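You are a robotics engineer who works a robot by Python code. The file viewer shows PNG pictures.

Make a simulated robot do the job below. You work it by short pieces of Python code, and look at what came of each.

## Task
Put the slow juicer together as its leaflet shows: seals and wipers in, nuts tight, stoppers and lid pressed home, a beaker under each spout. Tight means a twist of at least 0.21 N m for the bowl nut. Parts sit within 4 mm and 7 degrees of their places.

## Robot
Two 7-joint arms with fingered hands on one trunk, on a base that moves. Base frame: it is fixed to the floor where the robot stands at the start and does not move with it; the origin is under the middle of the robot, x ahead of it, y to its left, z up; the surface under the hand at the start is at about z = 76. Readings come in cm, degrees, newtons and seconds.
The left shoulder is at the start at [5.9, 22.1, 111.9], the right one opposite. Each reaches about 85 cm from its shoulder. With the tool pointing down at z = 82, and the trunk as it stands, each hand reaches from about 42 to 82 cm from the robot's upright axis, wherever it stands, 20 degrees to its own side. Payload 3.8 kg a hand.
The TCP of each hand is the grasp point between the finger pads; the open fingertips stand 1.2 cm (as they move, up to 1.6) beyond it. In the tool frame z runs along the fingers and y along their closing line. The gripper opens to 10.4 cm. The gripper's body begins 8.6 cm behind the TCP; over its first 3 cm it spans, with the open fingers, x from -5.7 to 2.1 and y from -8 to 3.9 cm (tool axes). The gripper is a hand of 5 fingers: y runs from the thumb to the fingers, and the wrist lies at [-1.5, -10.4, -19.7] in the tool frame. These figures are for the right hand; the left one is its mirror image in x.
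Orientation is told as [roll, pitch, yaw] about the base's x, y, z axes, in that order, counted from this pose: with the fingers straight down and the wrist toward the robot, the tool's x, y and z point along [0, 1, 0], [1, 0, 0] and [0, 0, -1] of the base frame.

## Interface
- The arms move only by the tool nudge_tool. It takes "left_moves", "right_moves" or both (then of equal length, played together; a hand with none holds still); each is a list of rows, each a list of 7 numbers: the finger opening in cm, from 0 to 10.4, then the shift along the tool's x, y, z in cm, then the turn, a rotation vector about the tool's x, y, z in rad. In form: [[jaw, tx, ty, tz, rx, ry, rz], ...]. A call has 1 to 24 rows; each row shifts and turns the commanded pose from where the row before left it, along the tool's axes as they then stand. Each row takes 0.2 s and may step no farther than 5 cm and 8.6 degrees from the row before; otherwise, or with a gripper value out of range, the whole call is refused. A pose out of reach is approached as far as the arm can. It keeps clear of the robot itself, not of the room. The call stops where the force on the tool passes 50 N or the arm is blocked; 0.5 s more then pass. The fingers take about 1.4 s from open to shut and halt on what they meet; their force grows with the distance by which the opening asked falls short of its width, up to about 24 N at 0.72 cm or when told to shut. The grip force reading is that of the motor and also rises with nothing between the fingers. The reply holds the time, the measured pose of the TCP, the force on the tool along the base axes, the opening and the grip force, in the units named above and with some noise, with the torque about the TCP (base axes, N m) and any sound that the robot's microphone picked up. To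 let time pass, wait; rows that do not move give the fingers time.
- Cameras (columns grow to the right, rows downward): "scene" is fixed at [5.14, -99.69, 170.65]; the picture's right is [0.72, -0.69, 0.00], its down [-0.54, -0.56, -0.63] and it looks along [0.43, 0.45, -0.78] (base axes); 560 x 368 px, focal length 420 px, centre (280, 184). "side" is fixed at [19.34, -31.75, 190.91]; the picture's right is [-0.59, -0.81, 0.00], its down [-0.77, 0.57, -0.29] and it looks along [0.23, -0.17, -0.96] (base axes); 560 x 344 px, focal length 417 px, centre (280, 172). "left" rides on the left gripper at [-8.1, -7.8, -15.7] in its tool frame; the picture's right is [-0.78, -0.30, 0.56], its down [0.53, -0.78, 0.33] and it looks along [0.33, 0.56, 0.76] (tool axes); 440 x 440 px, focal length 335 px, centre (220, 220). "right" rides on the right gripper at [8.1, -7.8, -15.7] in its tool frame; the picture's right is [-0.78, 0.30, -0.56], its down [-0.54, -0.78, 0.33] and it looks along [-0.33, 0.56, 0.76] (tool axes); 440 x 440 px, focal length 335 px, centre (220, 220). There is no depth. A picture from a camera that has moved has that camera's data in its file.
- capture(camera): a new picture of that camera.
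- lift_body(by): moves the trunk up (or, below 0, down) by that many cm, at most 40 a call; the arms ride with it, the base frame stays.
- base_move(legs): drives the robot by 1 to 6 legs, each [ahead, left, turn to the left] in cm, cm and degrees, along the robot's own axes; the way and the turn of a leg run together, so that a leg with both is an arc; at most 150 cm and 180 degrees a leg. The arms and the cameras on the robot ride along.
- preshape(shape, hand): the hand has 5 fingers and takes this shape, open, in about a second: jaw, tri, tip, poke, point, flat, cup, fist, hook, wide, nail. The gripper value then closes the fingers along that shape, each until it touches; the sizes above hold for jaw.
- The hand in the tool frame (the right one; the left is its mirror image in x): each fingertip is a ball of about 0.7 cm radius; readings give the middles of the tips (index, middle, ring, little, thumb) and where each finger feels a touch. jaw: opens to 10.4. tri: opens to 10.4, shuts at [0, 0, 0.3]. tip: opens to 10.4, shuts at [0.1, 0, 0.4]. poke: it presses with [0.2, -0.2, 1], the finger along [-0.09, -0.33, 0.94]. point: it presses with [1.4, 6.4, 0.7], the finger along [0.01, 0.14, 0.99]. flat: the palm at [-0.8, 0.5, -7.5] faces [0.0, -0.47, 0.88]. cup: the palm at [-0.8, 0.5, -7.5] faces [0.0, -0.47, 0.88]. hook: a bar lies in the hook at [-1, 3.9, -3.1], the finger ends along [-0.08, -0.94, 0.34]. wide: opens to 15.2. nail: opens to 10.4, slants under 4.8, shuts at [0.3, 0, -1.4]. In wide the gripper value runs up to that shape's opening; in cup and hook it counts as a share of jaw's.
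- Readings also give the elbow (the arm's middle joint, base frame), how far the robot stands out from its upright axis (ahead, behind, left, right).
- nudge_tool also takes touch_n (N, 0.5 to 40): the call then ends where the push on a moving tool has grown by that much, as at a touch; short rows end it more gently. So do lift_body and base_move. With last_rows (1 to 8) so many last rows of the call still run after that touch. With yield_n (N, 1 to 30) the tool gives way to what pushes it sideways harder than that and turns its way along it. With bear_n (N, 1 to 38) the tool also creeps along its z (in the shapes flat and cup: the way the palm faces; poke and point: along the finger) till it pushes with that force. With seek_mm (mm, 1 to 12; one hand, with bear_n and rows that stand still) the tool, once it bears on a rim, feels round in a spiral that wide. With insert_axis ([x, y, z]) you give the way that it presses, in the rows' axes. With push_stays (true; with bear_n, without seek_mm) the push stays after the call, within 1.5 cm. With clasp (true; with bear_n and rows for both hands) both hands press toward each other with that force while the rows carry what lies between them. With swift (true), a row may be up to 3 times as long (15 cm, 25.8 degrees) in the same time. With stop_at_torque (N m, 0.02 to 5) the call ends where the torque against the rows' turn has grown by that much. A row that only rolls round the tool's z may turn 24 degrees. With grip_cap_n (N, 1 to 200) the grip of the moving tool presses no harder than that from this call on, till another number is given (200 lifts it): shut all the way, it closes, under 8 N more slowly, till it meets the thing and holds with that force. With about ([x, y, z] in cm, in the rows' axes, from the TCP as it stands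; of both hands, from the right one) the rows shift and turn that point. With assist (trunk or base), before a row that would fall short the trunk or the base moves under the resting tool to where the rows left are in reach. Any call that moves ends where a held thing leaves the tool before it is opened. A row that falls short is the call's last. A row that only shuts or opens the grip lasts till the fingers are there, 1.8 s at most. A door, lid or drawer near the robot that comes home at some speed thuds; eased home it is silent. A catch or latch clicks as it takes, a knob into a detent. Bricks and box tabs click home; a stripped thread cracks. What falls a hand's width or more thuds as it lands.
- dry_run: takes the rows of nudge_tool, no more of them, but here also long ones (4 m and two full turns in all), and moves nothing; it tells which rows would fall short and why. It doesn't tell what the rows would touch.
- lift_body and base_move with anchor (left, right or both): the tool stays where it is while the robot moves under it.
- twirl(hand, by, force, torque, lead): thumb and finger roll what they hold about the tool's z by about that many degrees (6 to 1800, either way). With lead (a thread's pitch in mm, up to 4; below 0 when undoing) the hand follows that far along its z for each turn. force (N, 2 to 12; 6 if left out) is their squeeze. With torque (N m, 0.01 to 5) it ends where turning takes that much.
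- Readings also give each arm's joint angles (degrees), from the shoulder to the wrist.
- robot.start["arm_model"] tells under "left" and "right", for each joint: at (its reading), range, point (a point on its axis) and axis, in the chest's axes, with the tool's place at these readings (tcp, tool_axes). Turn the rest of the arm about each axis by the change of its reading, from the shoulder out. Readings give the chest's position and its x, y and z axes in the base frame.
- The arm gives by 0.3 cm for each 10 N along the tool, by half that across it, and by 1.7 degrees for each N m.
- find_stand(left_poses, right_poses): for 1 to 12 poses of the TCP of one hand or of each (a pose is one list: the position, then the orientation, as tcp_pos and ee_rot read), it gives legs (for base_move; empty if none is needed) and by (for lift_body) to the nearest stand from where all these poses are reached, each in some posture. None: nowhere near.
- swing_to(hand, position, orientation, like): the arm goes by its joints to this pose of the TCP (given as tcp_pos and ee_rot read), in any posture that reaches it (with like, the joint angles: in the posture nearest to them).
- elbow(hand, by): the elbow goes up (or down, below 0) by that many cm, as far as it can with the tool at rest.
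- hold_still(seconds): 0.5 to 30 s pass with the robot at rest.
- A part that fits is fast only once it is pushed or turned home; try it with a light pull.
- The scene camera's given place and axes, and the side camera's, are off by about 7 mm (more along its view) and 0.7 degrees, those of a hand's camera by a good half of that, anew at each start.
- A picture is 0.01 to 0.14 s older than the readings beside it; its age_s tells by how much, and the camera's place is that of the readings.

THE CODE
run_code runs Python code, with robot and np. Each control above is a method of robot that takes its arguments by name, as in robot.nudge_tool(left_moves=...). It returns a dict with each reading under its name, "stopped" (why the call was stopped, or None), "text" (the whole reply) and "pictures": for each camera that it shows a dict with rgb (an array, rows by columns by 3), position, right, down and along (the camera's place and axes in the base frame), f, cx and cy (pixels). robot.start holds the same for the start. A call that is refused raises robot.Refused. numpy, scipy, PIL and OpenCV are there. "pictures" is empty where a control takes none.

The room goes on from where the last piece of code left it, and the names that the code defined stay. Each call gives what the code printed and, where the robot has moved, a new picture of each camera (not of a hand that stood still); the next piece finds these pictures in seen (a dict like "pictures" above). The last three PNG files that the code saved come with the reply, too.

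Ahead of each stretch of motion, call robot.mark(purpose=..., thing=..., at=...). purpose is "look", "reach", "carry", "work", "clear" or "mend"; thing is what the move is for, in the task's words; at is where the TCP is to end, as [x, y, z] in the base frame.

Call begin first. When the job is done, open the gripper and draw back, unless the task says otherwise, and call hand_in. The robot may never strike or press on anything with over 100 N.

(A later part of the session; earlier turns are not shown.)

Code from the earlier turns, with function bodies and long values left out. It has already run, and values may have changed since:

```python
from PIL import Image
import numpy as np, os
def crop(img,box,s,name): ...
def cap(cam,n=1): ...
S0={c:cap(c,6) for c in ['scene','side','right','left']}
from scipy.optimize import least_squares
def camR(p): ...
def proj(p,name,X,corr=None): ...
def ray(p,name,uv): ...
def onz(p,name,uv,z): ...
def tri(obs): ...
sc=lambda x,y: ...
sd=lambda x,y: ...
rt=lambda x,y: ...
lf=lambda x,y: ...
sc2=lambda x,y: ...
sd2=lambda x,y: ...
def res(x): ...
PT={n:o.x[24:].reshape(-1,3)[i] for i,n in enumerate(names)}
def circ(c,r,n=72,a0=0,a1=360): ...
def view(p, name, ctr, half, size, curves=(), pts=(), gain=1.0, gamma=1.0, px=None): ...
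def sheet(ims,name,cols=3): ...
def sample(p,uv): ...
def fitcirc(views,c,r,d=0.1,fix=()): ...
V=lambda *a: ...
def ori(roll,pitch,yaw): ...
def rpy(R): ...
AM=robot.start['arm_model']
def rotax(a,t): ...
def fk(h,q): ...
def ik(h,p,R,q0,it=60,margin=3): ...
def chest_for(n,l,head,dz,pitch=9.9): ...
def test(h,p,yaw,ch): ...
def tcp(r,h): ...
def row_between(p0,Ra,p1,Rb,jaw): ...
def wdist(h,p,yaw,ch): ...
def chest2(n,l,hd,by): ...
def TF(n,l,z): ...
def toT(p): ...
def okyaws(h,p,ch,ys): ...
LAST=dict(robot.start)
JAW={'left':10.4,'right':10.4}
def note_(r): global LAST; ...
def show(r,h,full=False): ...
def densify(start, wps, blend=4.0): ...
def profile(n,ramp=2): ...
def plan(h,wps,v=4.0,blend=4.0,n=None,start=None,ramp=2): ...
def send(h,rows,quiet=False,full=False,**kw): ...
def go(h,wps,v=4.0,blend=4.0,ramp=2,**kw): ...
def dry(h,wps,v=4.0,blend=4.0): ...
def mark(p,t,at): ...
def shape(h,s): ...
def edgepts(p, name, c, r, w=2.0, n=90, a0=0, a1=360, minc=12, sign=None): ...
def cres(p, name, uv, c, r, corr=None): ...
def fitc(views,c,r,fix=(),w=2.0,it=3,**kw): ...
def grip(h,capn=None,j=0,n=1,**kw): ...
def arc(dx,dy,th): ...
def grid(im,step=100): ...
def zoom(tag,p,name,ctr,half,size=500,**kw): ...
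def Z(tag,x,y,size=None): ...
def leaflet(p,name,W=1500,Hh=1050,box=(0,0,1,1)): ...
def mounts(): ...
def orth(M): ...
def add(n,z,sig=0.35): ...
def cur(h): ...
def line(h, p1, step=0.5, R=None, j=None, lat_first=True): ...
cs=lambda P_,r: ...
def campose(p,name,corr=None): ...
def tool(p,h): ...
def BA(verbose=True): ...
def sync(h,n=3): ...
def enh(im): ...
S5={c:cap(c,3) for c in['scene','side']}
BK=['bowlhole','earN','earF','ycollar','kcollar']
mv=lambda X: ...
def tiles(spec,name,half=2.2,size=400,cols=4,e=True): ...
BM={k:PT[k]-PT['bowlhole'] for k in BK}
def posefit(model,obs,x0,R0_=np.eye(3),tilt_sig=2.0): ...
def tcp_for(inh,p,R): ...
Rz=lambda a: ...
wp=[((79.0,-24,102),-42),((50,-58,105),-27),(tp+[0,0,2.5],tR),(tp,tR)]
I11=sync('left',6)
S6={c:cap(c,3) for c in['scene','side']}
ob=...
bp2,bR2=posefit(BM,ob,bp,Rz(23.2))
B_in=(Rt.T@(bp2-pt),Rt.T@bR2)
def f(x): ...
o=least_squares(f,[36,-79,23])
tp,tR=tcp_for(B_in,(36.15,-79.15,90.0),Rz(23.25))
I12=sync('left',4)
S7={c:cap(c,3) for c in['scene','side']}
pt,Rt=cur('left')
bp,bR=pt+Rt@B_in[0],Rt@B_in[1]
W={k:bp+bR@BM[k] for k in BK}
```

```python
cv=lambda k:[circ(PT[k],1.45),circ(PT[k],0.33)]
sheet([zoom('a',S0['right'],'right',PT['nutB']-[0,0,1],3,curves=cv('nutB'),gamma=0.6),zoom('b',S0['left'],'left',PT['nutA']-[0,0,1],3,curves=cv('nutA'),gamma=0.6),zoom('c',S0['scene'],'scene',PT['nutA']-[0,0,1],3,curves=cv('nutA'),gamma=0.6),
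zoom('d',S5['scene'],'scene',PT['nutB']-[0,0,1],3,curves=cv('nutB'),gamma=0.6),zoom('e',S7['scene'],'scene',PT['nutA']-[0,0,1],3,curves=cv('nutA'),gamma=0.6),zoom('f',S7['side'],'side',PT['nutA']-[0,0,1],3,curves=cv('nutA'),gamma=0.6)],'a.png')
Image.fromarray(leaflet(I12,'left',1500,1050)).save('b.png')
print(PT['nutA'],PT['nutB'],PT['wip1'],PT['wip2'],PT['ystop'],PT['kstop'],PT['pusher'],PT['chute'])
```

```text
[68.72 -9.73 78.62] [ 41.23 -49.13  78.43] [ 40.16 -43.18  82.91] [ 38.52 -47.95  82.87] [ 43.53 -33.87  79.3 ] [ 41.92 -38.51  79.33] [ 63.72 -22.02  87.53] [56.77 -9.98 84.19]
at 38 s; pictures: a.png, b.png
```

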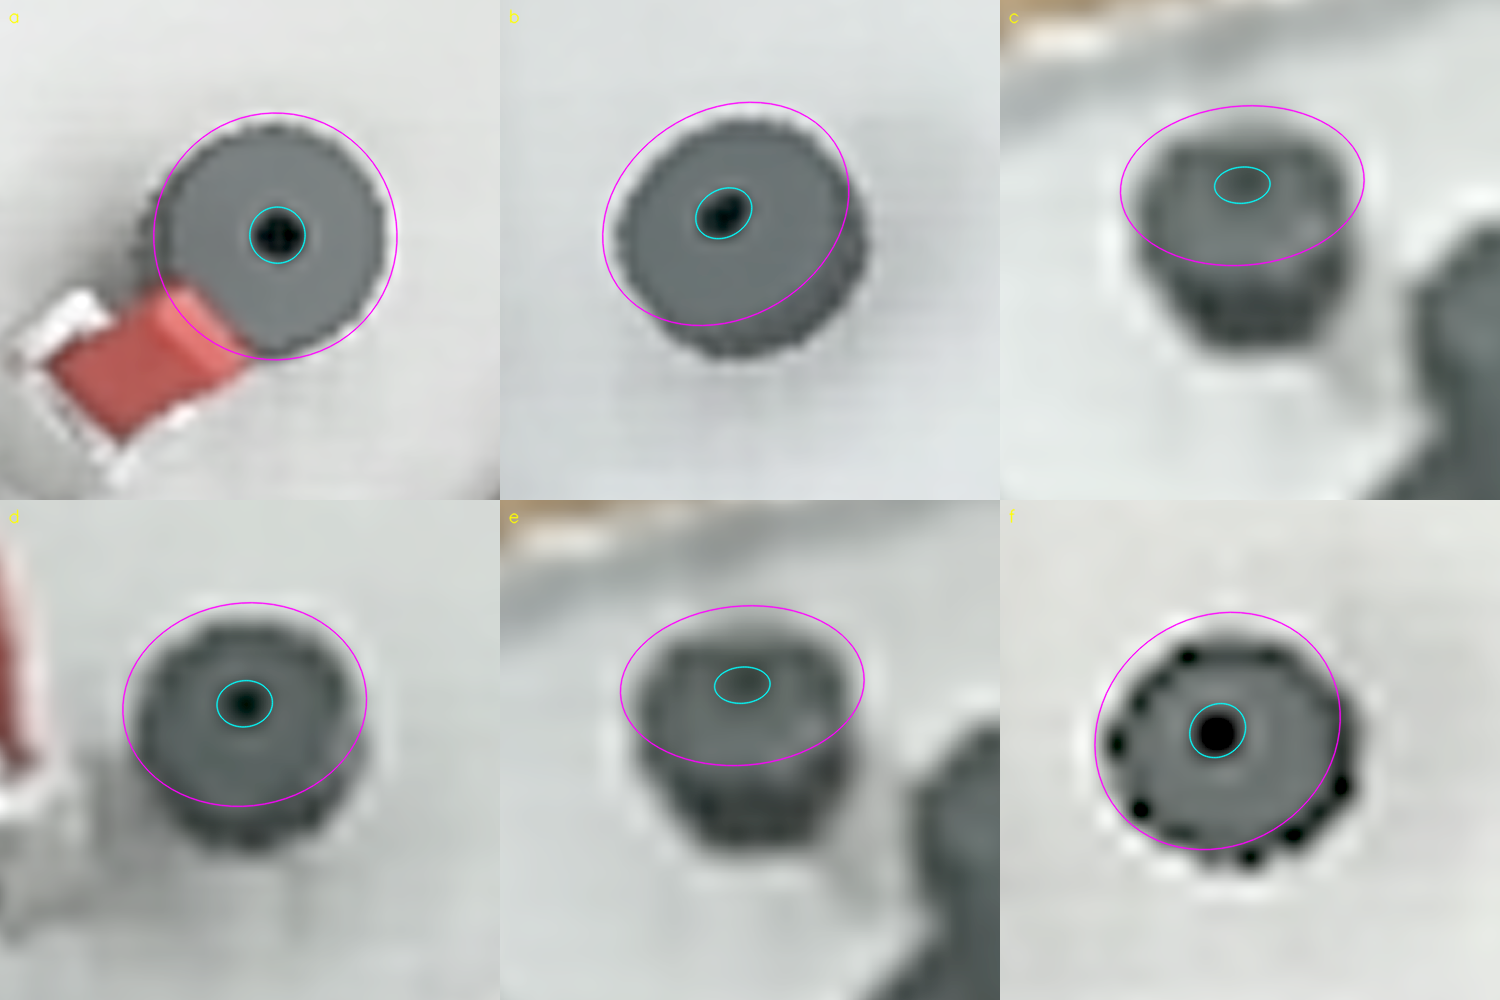

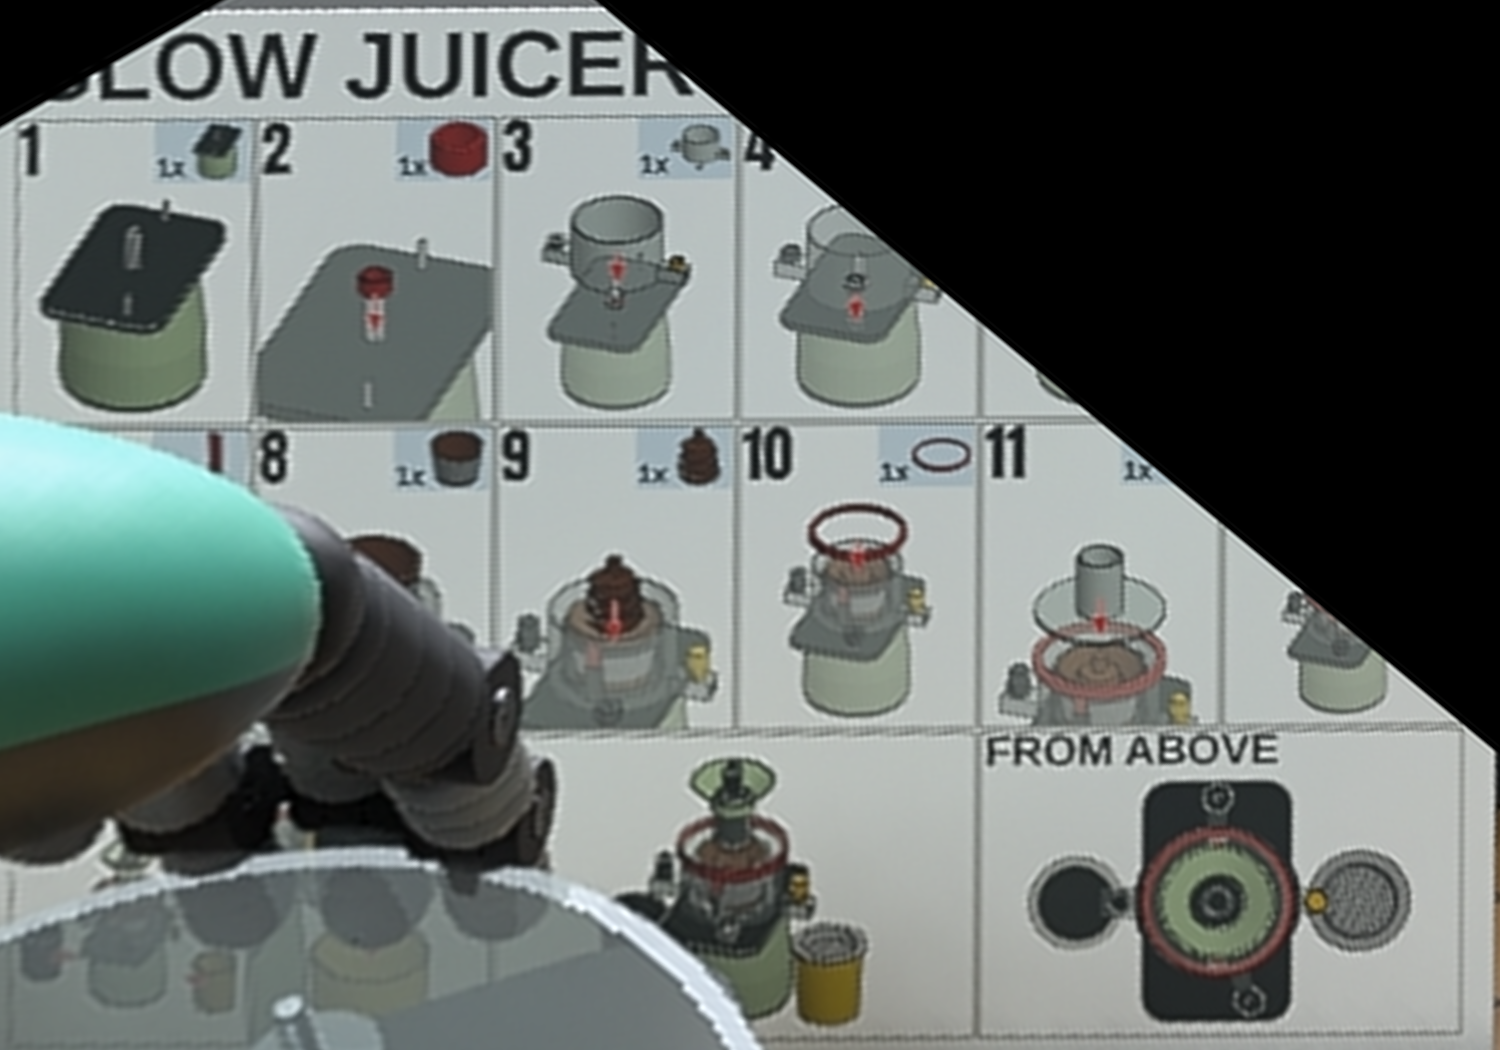

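```python
def still(h,n,j=None): return [[JAW[h] if j is None else j,0,0,0,0,0,0] for _ in range(n)]
def send2(L,Rr,quiet=False,**kw):
    n=max(len(L),len(Rr)); L=L+[[L[-1][0],0,0,0,0,0,0]]*(n-len(L)); Rr=Rr+[[Rr[-1][0],0,0,0,0,0,0]]*(n-len(Rr))
    k=int(np.ceil(n/24)); m=int(np.ceil(n/k))
    for i in range(0,n,m):
        r=note_(robot.nudge_tool(left_moves=L[i:i+m],right_moves=Rr[i:i+m],**kw))
        if r['stopped']: break
    JAW['left']=L[-1][0]; JAW['right']=Rr[-1][0]
    if not quiet: show(r,'both')
    return r
pl,Rl=cur('left'); nA=PT['nutA']; nB=PT['nutB']
L0=[[15.2,0,0,0,0,0,0]]
st=(pl+[0,0,6],Rl,15.2)
L1=plan('left',[(st[0],None,15.2)],start=(pl,Rl,15.2),n=3,ramp=1)
L2=plan('left',[((nA[0],nA[1],100),-25,15.2),((nA[0],nA[1],85),-20,15.2)],v=4.95,blend=9,start=st,ramp=1)
R2=plan('right',[((24,-66,104),15,10.4),((nB[0],nB[1],98),52,10.4),((nB[0],nB[1],87.5),55,10.4)],v=4.2,blend=8)
print(len(L2),len(R2))
R2p=still('right',2)+R2
n=max(len(L2),len(R2p)); print(n)
d=robot.dry_run(left_moves=(L1+L2)[:24]); print(d['text'].split('\n')[0])
d=robot.dry_run(right_moves=R2[:24]); print(d['text'].split('\n')[0])
print(pl,cur('right')[0])
```

```text
20 20
22
every row is in reach
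right hand would fall short: row 7, 8, 9, 10, 11, 12, 13, 14, 15, 16, 18, 19 (row 7: joint 4 at its end (1 is at the shoulder); short by 2.1 cm and 2.0 degrees; another posture of the arm reaches the last pose; with assist the robot looks for a place from which the rows are in reach)
[ 36.19 -79.76  97.24] [ 13.12 -99.   106.74]
at 38 s; pictures: scene, side
```

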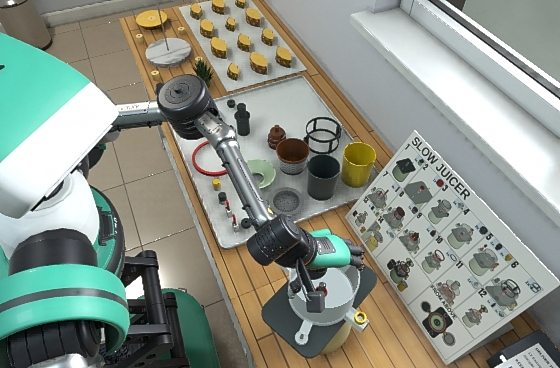

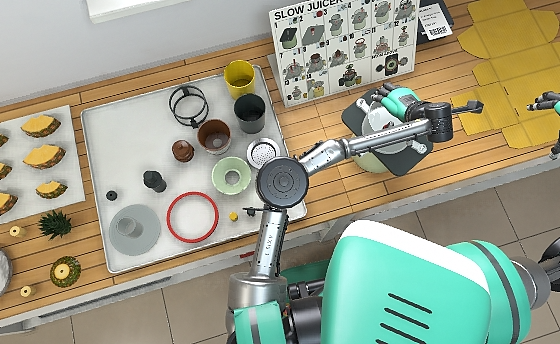

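```python
for wpR in ([((30,-86,105),0),((42,-63,102),35),((nB[0],nB[1],96),52),((nB[0],nB[1],87.5),55)],
            [((32,-84,104),10),((44,-60,100),45),((nB[0],nB[1],94),55),((nB[0],nB[1],87.5),55)],
            [((28,-88,104),20),((40,-68,103),45),((nB[0],nB[1],95),55),((nB[0],nB[1],87.5),55)]):
    dry('right',wpR,v=4.2,blend=8)
```

```text
20 rows: right hand would fall short: row 8, 9, 10, 11, 12, 13, 14, 15, 16, 17 (row 8: the arm would meet the other arm; short by 1.5 cm and 2.0 degrees; another posture of the arm reaches the last pose; with assist the robot looks for a place from which the rows are in reach)
20 rows: right hand would fall short: row 9, 10, 11, 12, 13, 14, 15, 16, 17, 18 (row 9: the arm would meet the other arm; short by 3.4 cm and 4.0 degrees; another posture of the arm reaches the last pose; with assist the robot looks for a place from which the rows are in reach)
20 rows: right hand would fall short: row 9, 10, 11, 12, 13, 14, 15, 16, 17 (row 9: the arm would meet the other arm; short by 1.7 cm and 2.0 degrees; another posture of the arm reaches the last pose; with assist the robot looks for a place from which the rows are in reach)
at 38 s; pictures: scene, side
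```

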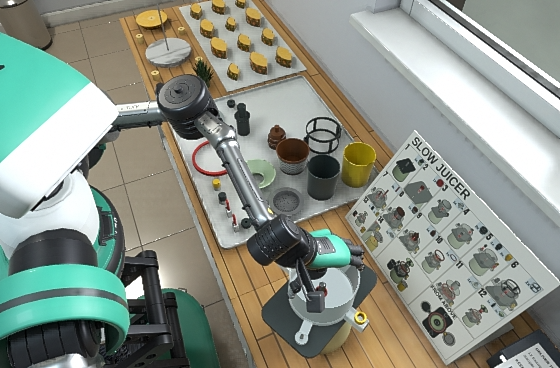

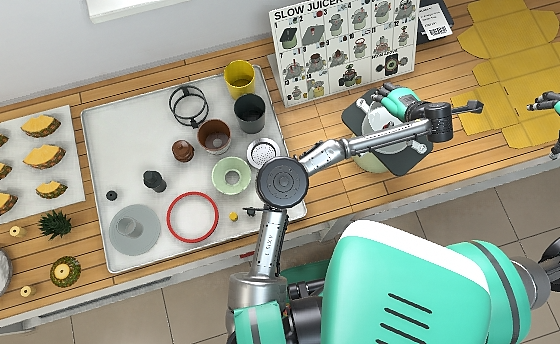

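```python
def dry2(L,Rr):
    n=max(len(L),len(Rr)); L=L+[[L[-1][0],0,0,0,0,0,0]]*(n-len(L)); Rr=Rr+[[Rr[-1][0],0,0,0,0,0,0]]*(n-len(Rr))
    d=robot.dry_run(left_moves=L[:24],right_moves=Rr[:24]); print(n,[x for x in d['text'].split('\n') if 'fingertips' not in x]); return d
L1d=plan('left',[(st[0],None,15.2)],start=(pl,Rl,15.2),n=1)
for wpR in ([((30,-86,105),0),((42,-63,102),35),((nB[0],nB[1],96),52),((nB[0],nB[1],87.5),55)],
            [((28,-88,104),20),((40,-68,103),45),((nB[0],nB[1],95),55),((nB[0],nB[1],87.5),55)]):
    R2=plan('right',wpR,v=4.3,blend=8); dry2(L1d+L2,still('right',3)+R2)
```

```text
22 ['every row is in reach']
23 ['every row is in reach']
at 38 s; pictures: scene, side
```

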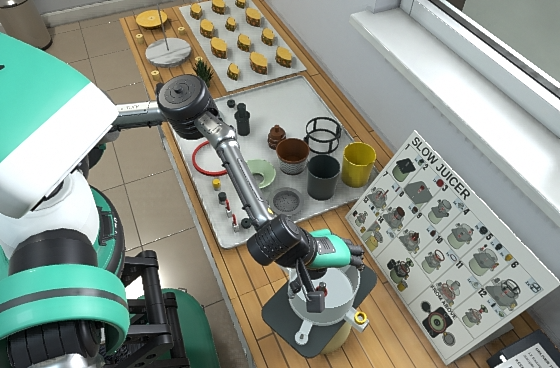

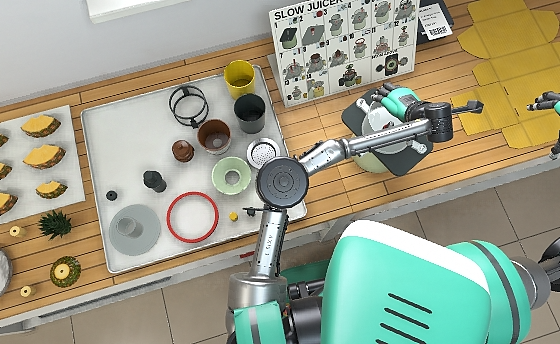

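```python
mark('clear','bowl',pl+[0,0,6])
r=send('left',[[15.2,0,0,0,0,0,0]]+L1,quiet=True)
if not r['stopped']:
    mark('reach','bowl nuts',(nA[0],nA[1],78.3))
    L2=plan('left',[((nA[0],nA[1],100),-25,15.2),((nA[0],nA[1],86),-20,15.2)],v=4.95,blend=9,ramp=1)
    R2=plan('right',[((30,-86,105),0),((42,-63,102),35),((nB[0],nB[1],96),52),((nB[0],nB[1],87.5),55)],v=4.3,blend=8)
    r=send2(L2,still('right',2)+R2)
    shape('left','tip'); shape('right','tip')
    J1=sync('left',6); K1=sync('right',6); S8={c:cap(c,3) for c in['scene','side']}
    tiles([(J1,'left',nA),(K1,'right',nB),(K1,'right',PT['wip1']),(K1,'right',PT['wip2']),(K1,'right',PT['kstop']),(K1,'right',PT['ystop'])],'a.png',half=3,size=500,cols=3,e=False)
    sheet([zoom('x',S8['scene'],'scene',PT['shaft'],14,750),zoom('y',S8['side'],'side',PT['shaft'],14,750)],'b.png')
```

```text
t 46.1 stopped: None
  left pos [69.17, -9.9, 85.9] rot [0.1, -0.1, -20.5] F [-0.2, -0.2, 1.0] T [0.02, 0.01, 0.0] open 15.21 grip 0.0
   q [90.6, 92.9, -90.4, 88.2, 91.4, -43.1, -1.3] elbow [28.62, 2.92, 111.21]
  right pos [41.06, -49.09, 87.56] rot [0.0, 0.1, 54.9] F [0.3, -0.4, 0.4] T [0.0, 0.02, 0.03] open 10.37 grip 0.1
   q [62.0, 20.8, -59.3, 111.3, 63.0, -77.3, -4.7] elbow [14.45, -80.05, 95.35]
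   | left joints allow a turn about the tool's z of: [80.0, -160.0]
   | right joints allow a turn about the tool's z of: [80.0, -170.0]
tip 9.08 [[0.07, 5.94, 0.26], [0.9, -0.27, -4.42], [2.44, -0.58, -5.0], [3.72, -0.8, -5.58], [-0.1, -6.01, 0.12]]
tip 10.38 [[0.1, 5.8, 0.29], [-0.84, -0.32, -4.52], [-2.57, -0.69, -5.26], [-3.69, -0.88, -5.67], [0.07, -5.89, 0.18]]
at 48 s; pictures: scene, right, left, side, a.png, b.png
```

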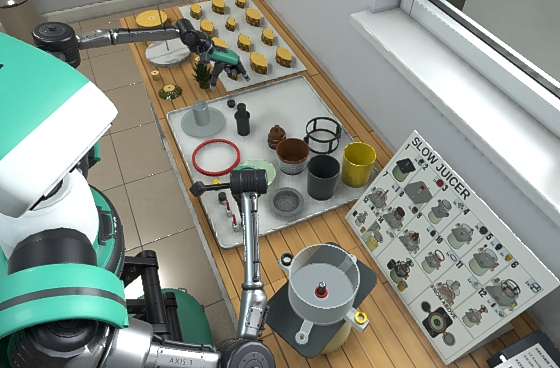

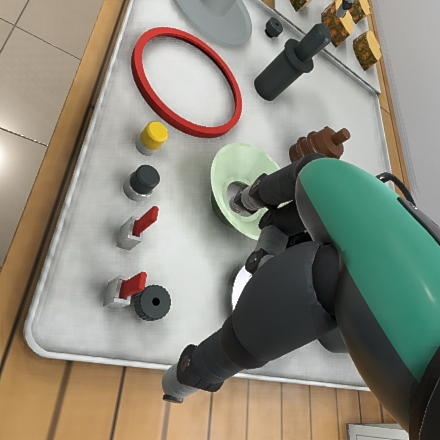

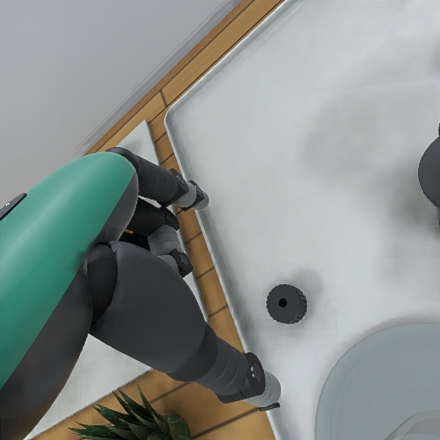

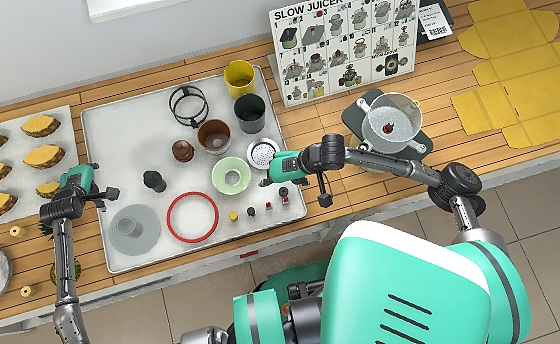

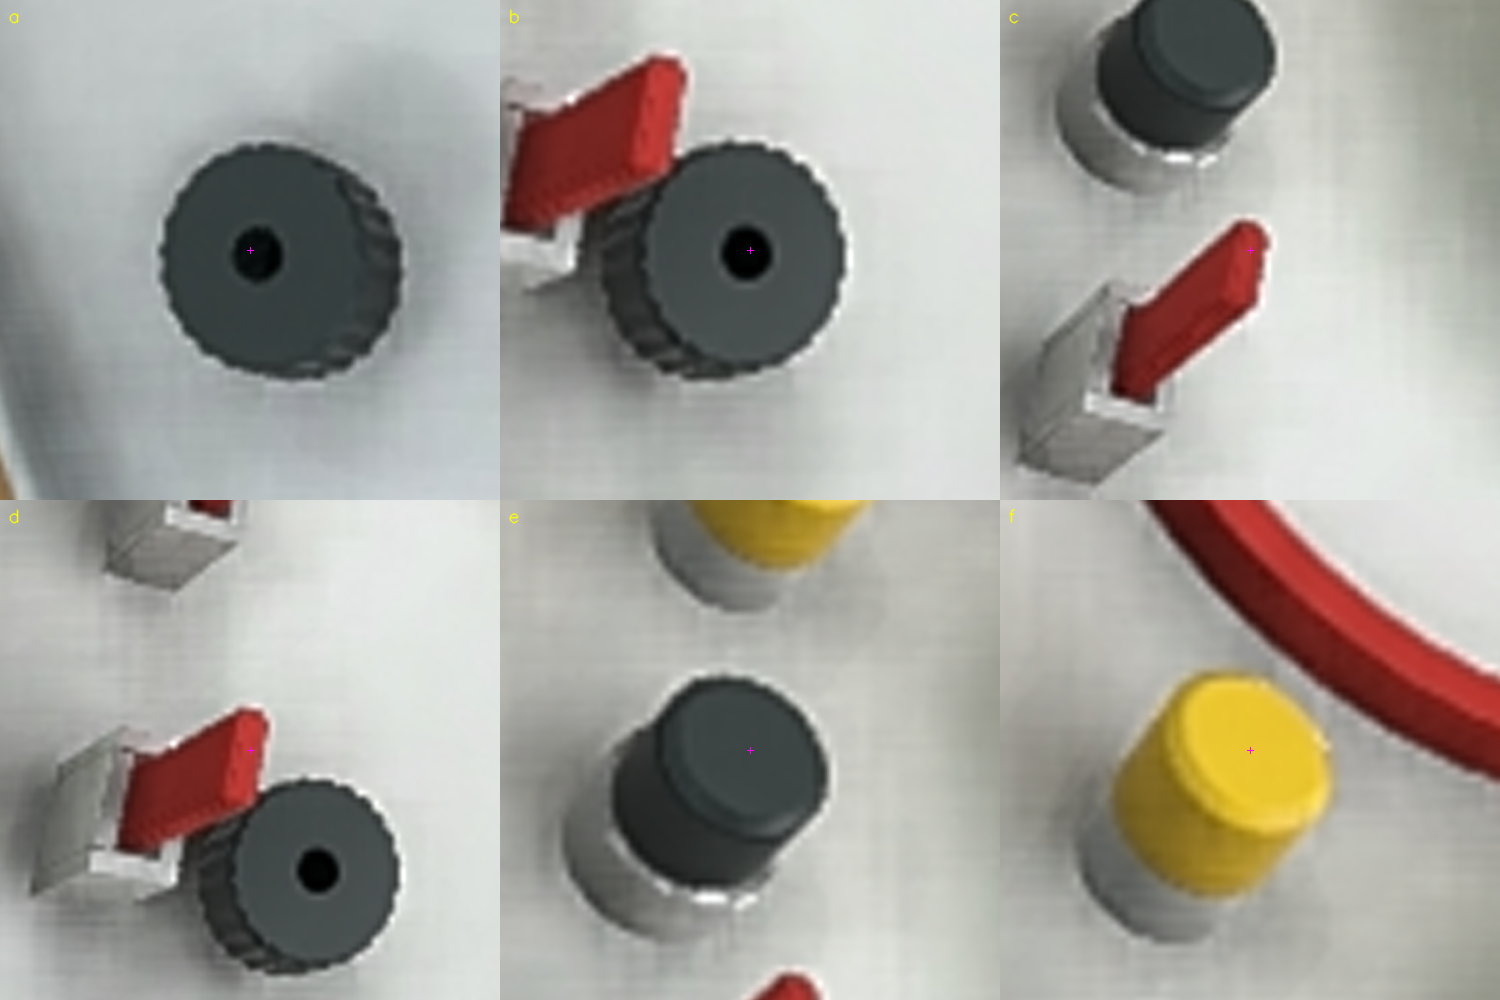

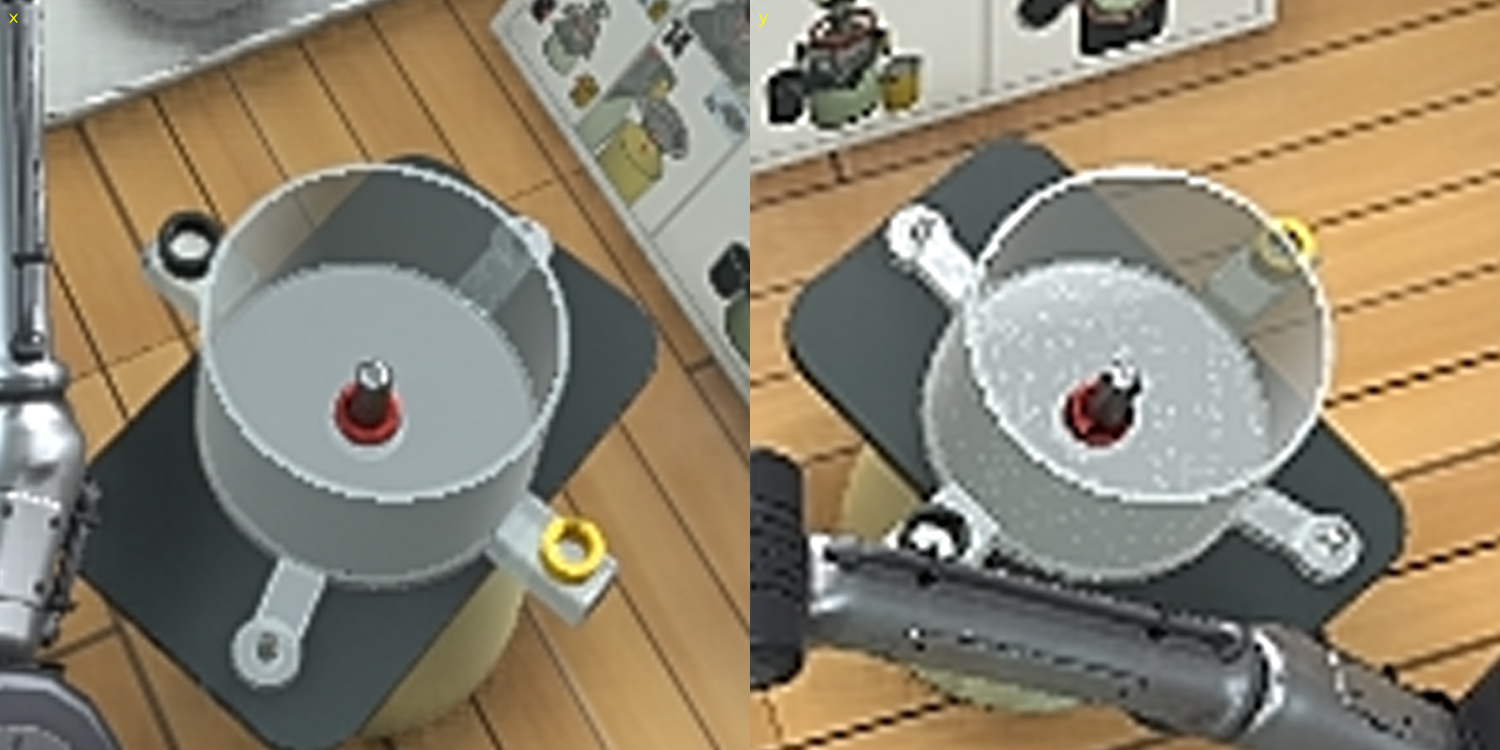

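```python
for tag,k,xy in[('a','nutA',(258,254)),('b','nutB',(246,253)),('c','wip1',(244,262)),('d','wip2',(246,255)),('e','kstop',(244,250)),('f','ystop',(253,247))]: add(k,Z(tag,*xy),0.25 if 'nut' in k else 0.4)
BA(verbose=['nutA','nutB','wip1','wip2','kstop','ystop','studN','studF','shaft'])
def chest(r=None):
    r=r or LAST; return np.array(r['chest position']),orth(np.array(r['chest axes']).T)
def armpts(h,q,ch=None):
    c,Rc=ch or chest(); x,Rr,ax,pt=fk(h,q); return c+pt@Rc.T,c+Rc@x,Rc@Rr
P_,x_,R_=armpts('right',LAST['right_joint angles']); print(P_,x_,LAST['right_tcp_pos'],LAST['right_elbow'])
def selfmotion(h,p,R,q0,ch=None):
    c,Rc=ch or chest(); out=[]
    pc=Rc.T@(np.array(p)-c); Rt=Rc.T@R; rg=np.array(AM[h]['range'])
    q0,e,_=ik(h,pc,Rt,q0,it=15,margin=0)
    for sg in(1,-1):
        q=q0.copy(); prev=None
        for k in range(25):
            x,Rr,ax,pt=fk(h,q); J=np.vstack([np.cross(ax,x-pt).T,20*ax.T]); nv=np.linalg.svd(J)[2][-1]
            nv=nv*(sg*np.sign(nv[2]) if prev is None else np.sign(nv@prev)); prev=nv
            if k or sg==1: out.append((sg*k,q.copy(),c+Rc@pt[3]))
            q,e,_=ik(h,pc,Rt,q+nv*10,it=6,margin=0)
            if e>0.1 or (np.minimum(q-rg[:,0],rg[:,1]-q)<0.5).any(): break
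    return sorted(out,key=lambda t:t[0])
for nm,p,y in[('now',LAST['right_tcp_pos'],55),('nutB',(41.2,-49.1,78.3),55),('studN',(27,-82.8,93),-60)]:
    print(nm)
    for k,q,e in selfmotion('right',p,ori(0,0,y),LAST['right_joint angles'] if nm!='studN' else [40,40,20,110,70,-80,60])[::3]: print('  ',k,np.round(q),e)
```

```text
scene [ 0.02 -0.14  0.73 -0.06 -0.14 -0.11] +- [0.29 0.3  0.34 0.15 0.16 0.18]
side [ 0.04  0.02 -0.71  0.03  0.05  0.03] +- [0.4  0.41 0.28 0.21 0.19 0.1 ]
right [ 0.07  0.08 -0.5  -0.19  0.   -0.01] +- [0.15 0.13 0.2  0.15 0.16 0.09]
left [ 0.06  0.3   0.35 -0.25 -0.25  0.07] +- [0.12 0.1  0.19 0.14 0.13 0.1 ]
nutA [68.65 -9.76 78.61] [0.16 0.09 0.36] [('sc', [-0.3, 0.3]), ('si', [0.1, 0.2]), ('le', [0.2, -0.0]), ('le', [-0.0, -0.0])]
nutB [ 41.23 -49.14  78.4 ] [0.1  0.07 0.29] [('sc', [-0.1, 0.0]), ('si', [-0.1, 0.2]), ('ri', [0.0, -0.0]), ('ri', [0.0, 0.0])]
ystop [ 43.53 -33.89  79.41] [0.1  0.1  0.26] [('sc', [-0.1, -0.1]), ('si', [0.2, -0.2]), ('ri', [0.2, -0.5]), ('ri', [-0.2, 0.0])]
kstop [ 41.88 -38.51  79.34] [0.09 0.09 0.27] [('sc', [-0.1, -0.1]), ('si', [0.0, 0.2]), ('ri', [-0.2, 0.1]), ('ri', [0.1, 0.1])]
wip1 [ 40.21 -43.23  82.69] [0.1  0.08 0.27] [('sc', [0.3, 0.3]), ('si', [-0.3, -0.6]), ('ri', [-0.0, 0.4]), ('ri', [0.0, -0.1])]
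wip2 [ 38.53 -47.97  82.81] [0.1  0.07 0.29] [('sc', [0.3, -0.3]), ('si', [0.1, -0.8]), ('ri', [-0.3, 0.2]), ('ri', [0.0, -0.0])]
shaft [ 36.22 -79.15  94.4 ] [0.08 0.06 0.22] [('sc', [0.1, 0.3]), ('si', [0.4, 0.4]), ('le', [-0.1, -0.0]), ('sc', [0.1, 0.1]), ('le', [0.0, 0.1]), ('ri', [0.2, -0.2]), ('le', [0.1, 0.2])]
studF [ 46.15 -78.49  92.26] [0.15 0.08 0.28] [('sc', [-0.2, -0.3]), ('si', [0.0, -0.1]), ('le', [0.1, -0.0])]
studN [ 26.98 -82.77  92.22] [0.08 0.06 0.23] [('le', [0.0, 0.0]), ('le', [0.0, -0.0]), ('sc', [0.0, -0.0]), ('si', [0.1, 0.1]), ('le', [-0.0, -0.0])]
[[ -0.29 -57.01 111.4 ]
 [ -3.14 -63.31 111.4 ]
 [  1.44 -68.79 106.34]
 [ 14.61 -80.12  95.16]
 [ 23.14 -73.98  98.1 ]
 [ 36.28 -58.43 107.2 ]
 [ 38.17 -55.73 102.81]] [ 41.02 -49.02  87.47] [41.06, -49.09, 87.57] [14.45, -80.05, 95.35]
now
   -19 [ 141.    7. -137.  111.  158.  -10.  -38.] [ 17.47 -74.61 128.98]
   -16 [ 138.   11. -134.  111.  136.  -13.  -19.] [ 17.54 -76.52 127.49]
   -13 [ 131.   17. -127.  111.  114.  -19.   -3.] [ 17.59 -79.39 124.56]
   -10 [ 118.   24. -115.  111.   97.  -31.    5.] [ 17.42 -82.85 118.93]
   -7 [102.  28. -99. 111.  85. -45.   5.] [ 16.91 -84.74 111.79]
   -4 [ 84.  28. -81. 111.  76. -59.   2.] [ 16.1  -84.36 104.46]
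   -1 [ 67.  23. -64. 111.  67. -73.  -3.] [ 15.03 -81.62  97.4 ]
   2 [ 52.  14. -50. 111.  56. -86. -10.] [ 13.76 -76.39  91.29]
   5 [ 40.   1. -38. 111.  42. -98. -21.] [ 12.45 -69.1   87.21]
   8 [  30.  -13.  -28.  111.   27. -107.  -34.] [ 11.32 -60.92  85.97]
nutB
   -22 [ 128.    2. -142.  106.  161.   -1.  -48.] [ 21.62 -73.88 123.09]
   -19 [ 128.    3. -142.  106.  140.   -2.  -27.] [ 21.58 -74.18 122.89]
   -16 [ 127.    4. -141.  106.  118.   -3.   -6.] [ 21.51 -74.75 122.48]
   -13 [ 123.    9. -136.  106.   97.   -8.   11.] [ 21.16 -76.89 120.68]
   -10 [ 110.   19. -123.  106.   84.  -23.   11.] [ 19.7  -81.45 114.7 ]
   -7 [  94.   26. -106.  106.   76.  -37.    6.] [ 17.58 -83.75 107.61]
   -4 [ 77.  28. -88. 106.  68. -50.  -1.] [ 15.2  -83.54 100.64]
   -1 [ 60.  25. -70. 106.  60. -63.  -8.] [ 12.7  -81.    94.15]
   2 [ 44.  17. -54. 106.  50. -75. -17.] [ 10.22 -76.07  88.6 ]
   5 [ 31.   5. -40. 106.  38. -86. -29.] [  8.11 -68.99  84.9 ]
   8 [ 21. -10. -29. 106.  24. -95. -42.] [  6.78 -60.74  83.9 ]
studN
   -18 [ 153.   73. -142.  142.   62.  -86.  102.] [ -7.14 -91.56 118.24]
   -15 [ 133.   78. -121.  142.   59.  -91.   99.] [ -7.24 -92.15 114.94]
   -12 [ 113.   79. -100.  142.   57.  -94.   97.] [ -7.2  -92.34 112.74]
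   -9 [ 92.  79. -79. 142.  55. -97.  95.] [ -7.11 -92.38 110.8 ]
   -6 [  71.   77.  -58.  142.   52. -101.   92.] [ -6.94 -92.27 108.56]
   -3 [  52.   73.  -37.  142.   48. -106.   88.] [ -6.52 -91.79 105.17]
   0 [  36.   62.  -20.  142.   39. -114.   79.] [ -5.33 -89.97  99.33]
at 48 s; pictures: none, as the robot has not moved
```

```python
nA=PT['nutA']; nB=PT['nutB']
tA=np.array([nA[0],nA[1],78.35])+0.05*ori(0,0,-20)[:,0]; tB=np.array([nB[0],nB[1],78.3])-0.05*ori(0,0,55)[:,0]
L=plan('left',[(tA+[0,0,4],-20,5.0),(tA,-20,4.6)],n=7,blend=1.5); Rr=plan('right',[(tB+[0,0,6.5],55,5.0),(tB,55,4.6)],n=7,blend=1.5)
for k in range(7): Rr[k][0]=min(Rr[k][0],[7,5,4.8,4.6,4.6,4.6,4.6][k])
print([round(x[3],1) for x in Rr])
Rr=still('right',2,6.0)+Rr; Rr[0][0]=8; Rr[1][0]=6; Rr[2][0]=5
r=send2(L,Rr)
J2=sync('left',4); K2=sync('right',4)
def tipsW(h):
    pt,Rt=cur(h); return [pt+Rt@np.array(t) for t in LAST[h+'_fingertips']]
print(cur('left')[0],tA,cur('right')[0],tB)
sheet([zoom('a',J2,'left',nA,4,700,curves=[circ(nA,1.37),circ(nA,0.33)],pts=tipsW('left'),gamma=0.7),zoom('b',K2,'right',nB,4,700,curves=[circ(nB,1.37),circ(nB,0.33)],pts=tipsW('right'),gamma=0.7)],'a.png')
```

```text
[0.5, 1.2, 2.0, 2.0, 2.0, 1.2, 0.5]
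t 50.2 stopped: None
  left pos [68.78, -9.75, 78.39] rot [-0.3, 0.2, -20.0] F [-0.6, -0.1, -0.1] T [0.02, 0.01, 0.0] open 4.7 grip 0.1
   q [83.3, 89.8, -95.2, 84.8, 93.7, -31.2, -2.1] elbow [29.88, 2.48, 110.47]
  right pos [41.28, -49.21, 78.3] rot [0.0, 0.1, 54.9] F [-0.6, 0.6, 0.3] T [0.0, 0.01, 0.0] open 4.71 grip 0.0
   q [54.1, 22.4, -64.3, 105.8, 56.9, -67.2, -11.3] elbow [11.69, -79.47, 92.12]
   | left joints allow a turn about the tool's z of: [0.0, 0.0]
   | right joints allow a turn about the tool's z of: [100.0, -170.0]
[68.69 -9.77 78.36] [68.66 -9.71 78.35] [ 41.28 -49.15  78.29] [ 41.27 -49.17  78.3 ]
at 50 s; pictures: scene, right, left, side, a.png
```

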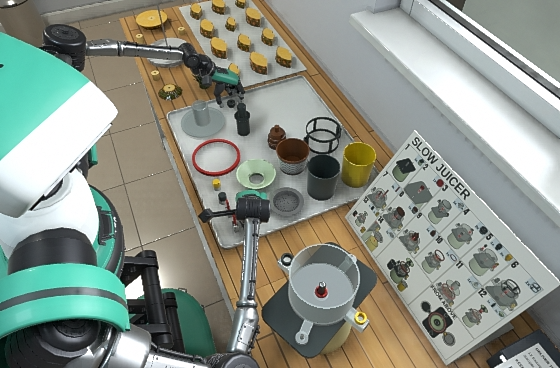

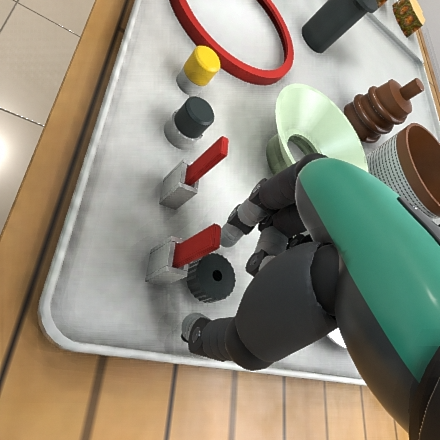

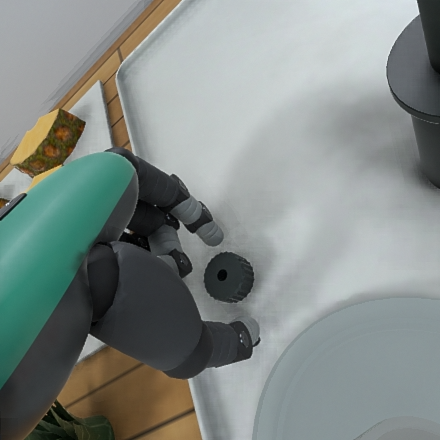

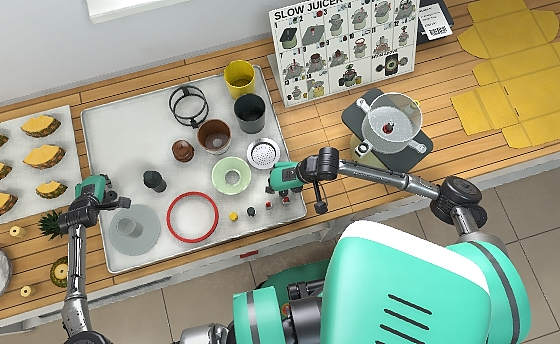

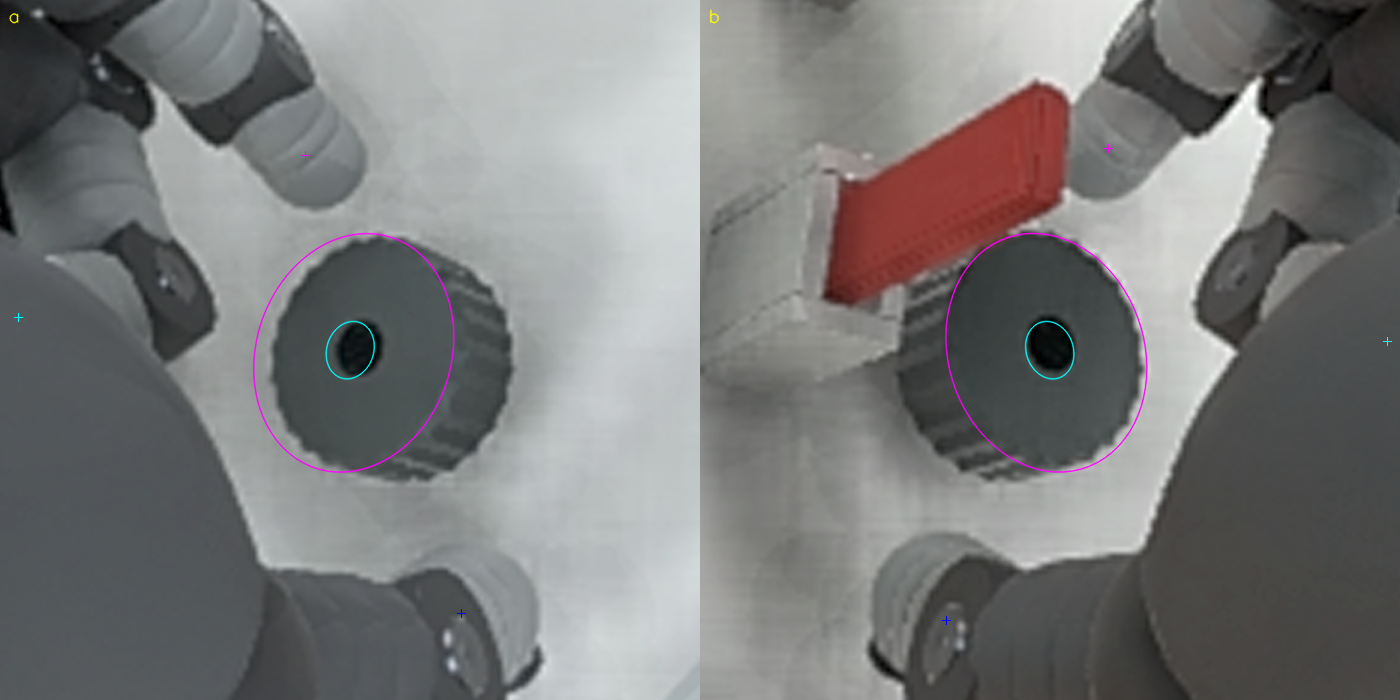

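```python
add('nutA',Z('a',359,349),0.3); add('nutB',Z('b',351,344),0.3)
r=send2([[0,0,0,0,0,0,0]],[[0,0,0,0,0,0,0]],grip_cap_n=12)
print(r['left_fingertips'],r['right_fingertips'])
J3=sync('left',4); K3=sync('right',4)
sheet([zoom('a',J3,'left',nA,4,700,curves=[circ(nA,1.37),circ(nA,0.33)],pts=tipsW('left'),gamma=0.7),zoom('b',K3,'right',nB,4,700,curves=[circ(nB,1.37),circ(nB,0.33)],pts=tipsW('right'),gamma=0.7)],'a.png')
```

```text
t 52.1 stopped: None
  left pos [68.78, -9.75, 78.39] rot [-0.3, 0.2, -20.0] F [-0.7, 1.3, 0.1] T [0.03, -0.01, -0.02] open 2.48 grip 12.2
   q [83.3, 89.8, -95.2, 84.8, 93.7, -31.2, -2.1] elbow [29.88, 2.48, 110.47]
  right pos [41.29, -49.22, 78.32] rot [0.0, 0.1, 54.9] F [-0.3, 0.9, 0.5] T [-0.01, -0.03, 0.0] open 2.5 grip 12.1
   q [54.1, 22.4, -64.3, 105.8, 56.9, -67.2, -11.2] elbow [11.69, -79.47, 92.12]
   | left_mean force: [0.05, -0.07, -0.1]
   | left_touch: [[-0.05, 1.33, 0.49], -, -, -, [-0.11, -1.41, 0.2]]
   | right_mean force: [0.02, -0.01, -0.04]
   | right_touch: [[0.15, 1.44, 0.45], -, -, -, [0.09, -1.34, 0.28]]
   | left joints allow a turn about the tool's z of: [0.0, 0.0]
   | right joints allow a turn about the tool's z of: [100.0, -170.0]
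[[-0.07, 1.81, 0.4], [0.9, -0.29, -5.27], [2.42, -0.7, -6.0], [3.59, -0.79, -6.67], [0.07, -1.89, 0.3]] [[0.14, 1.82, 0.39], [-0.93, -0.35, -5.24], [-2.49, -0.69, -6.06], [-3.66, -0.66, -6.67], [0.02, -1.78, 0.15]]
at 52 s; pictures: scene, right, left, side, a.png
```

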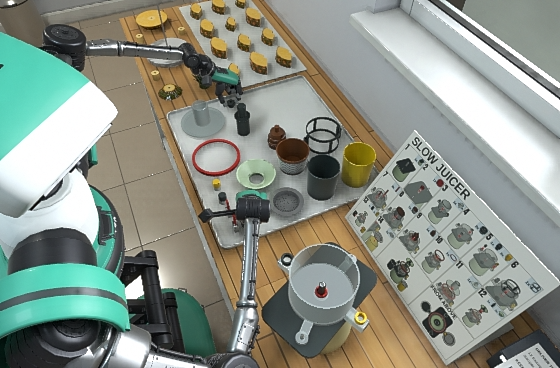

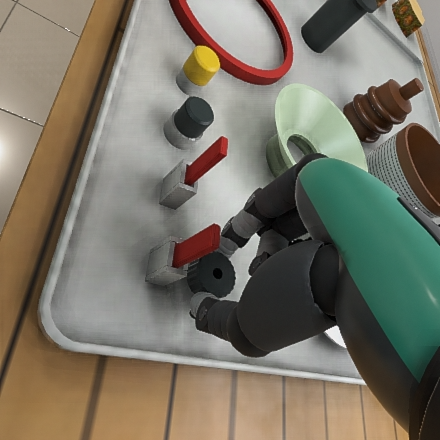

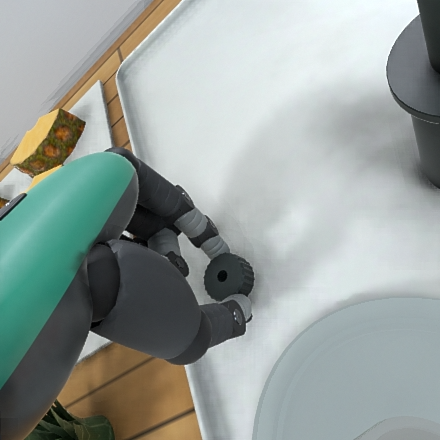

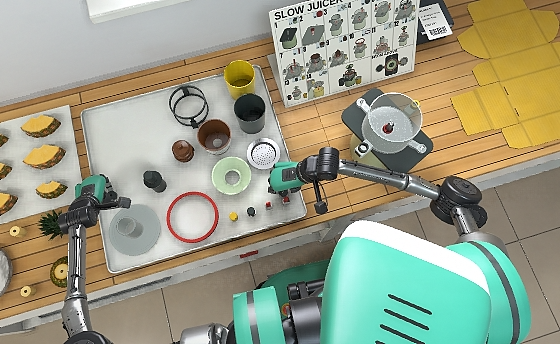

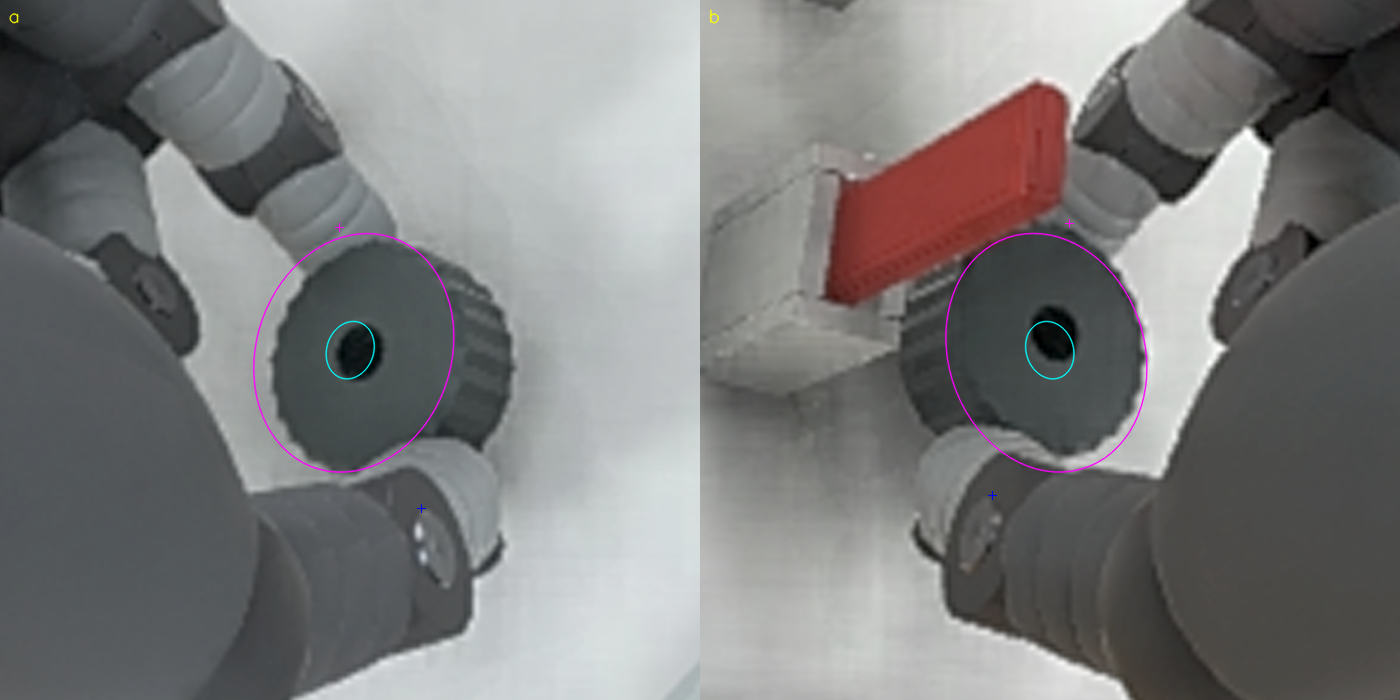

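```python
sN=PT['studN']; sF=PT['studF']
pr,Rr_=cur('right'); pl,Rl=cur('left')
wpR=[((pr[0],pr[1],90),55),((41,-62,102),20),((32,-82,103),-40),((sN[0],sN[1],101.5),-60),((sN[0],sN[1],96.3),-60)]
R2=plan('right',wpR,v=4.2,blend=5)
wpL=[((pl[0],pl[1],94),-20),((58,-45,101),-55)]
L2=plan('left',wpL,n=len(R2)-3,blend=7)
d=dry2(still('left',3)+L2,R2)
d=robot.dry_run(right_moves=plan('right',wpR+[((sN[0],sN[1],92),-60),((sN[0],sN[1],92),-100)],n=24)); print(d['text'].split('\n')[0])
```

```text
21 ['every row is in reach']
every row is in reach
at 52 s; pictures: scene, side
```

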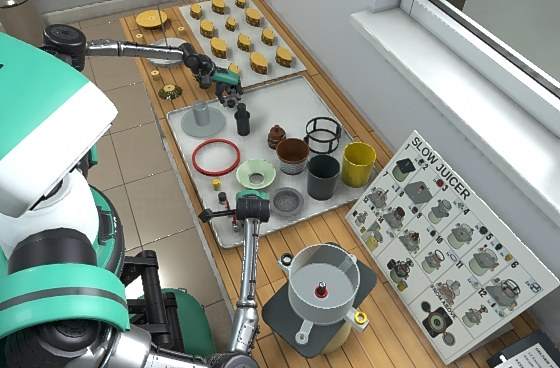

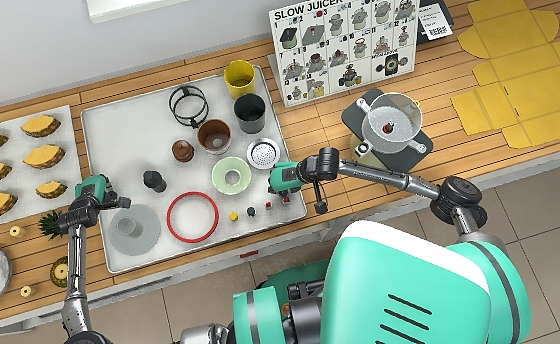

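```python
mark('carry','bowl nuts',(sN[0],sN[1],93.5))
r=send2(still('left',3)+L2,R2)
K4=sync('right',6); J4=sync('left',4); S9={c:cap(c,3) for c in['scene','side']}
pt,Rt=cur('right'); print(pt,rpy(Rt)); nH=pt+Rt@np.array([0.08,0.03,-0.1])
sheet([zoom('a',K4,'right',nH-[0,0,1.5],3.5,750,curves=[circ(nH,1.35),circ(nH,0.3),circ(nH-[0,0,1.2],1.35)],pts=[sN],gamma=0.7),zoom('b',S9['scene'],'scene',nH-[0,0,1.5],5,750,curves=[circ(nH,1.35)],pts=[sN],gamma=0.7),
zoom('c',S9['side'],'side',nH-[0,0,1.5],5,750,curves=[circ(nH,1.35)],pts=[sN],gamma=0.7),zoom('d',J4,'left',cur('left')[0],3.5,750,curves=[circ(cur('left')[0],1.35),circ(cur('left')[0]-[0,0,1.2],1.35)],gamma=0.7)],'a.png',2)
```

```text
t 56.8 stopped: None
  left pos [57.86, -45.01, 100.86] rot [0.3, -0.7, -54.7] F [0.4, -0.4, -0.1] T [0.02, 0.05, 0.02] open 2.49 grip 12.7
   q [99.7, 63.9, -75.3, 109.3, 84.2, -67.5, 16.4] elbow [39.2, -6.51, 112.59]
  right pos [27.07, -82.91, 96.37] rot [0.3, -0.2, -59.5] F [0.0, 0.5, -0.1] T [0.01, 0.02, -0.01] open 2.44 grip 12.2
   q [65.5, 74.9, -45.4, 140.9, 54.8, -105.4, 88.2] elbow [-6.38, -92.19, 108.16]
   | left_touch: [[0.03, 1.39, 0.36], -, -, -, [-0.08, -1.44, 0.25]]
   | right_touch: [[0.16, 1.36, 0.39], -, -, -, [0.18, -1.35, 0.27]]
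   | left joints allow a turn about the tool's z of: [160.0, -180.0]
   | right joints allow a turn about the tool's z of: [10.0, -250.0]
[ 27.08 -82.88  96.3 ] [  0.36  -0.3  -59.61]
at 57 s; pictures: scene, right, left, side, a.png
```

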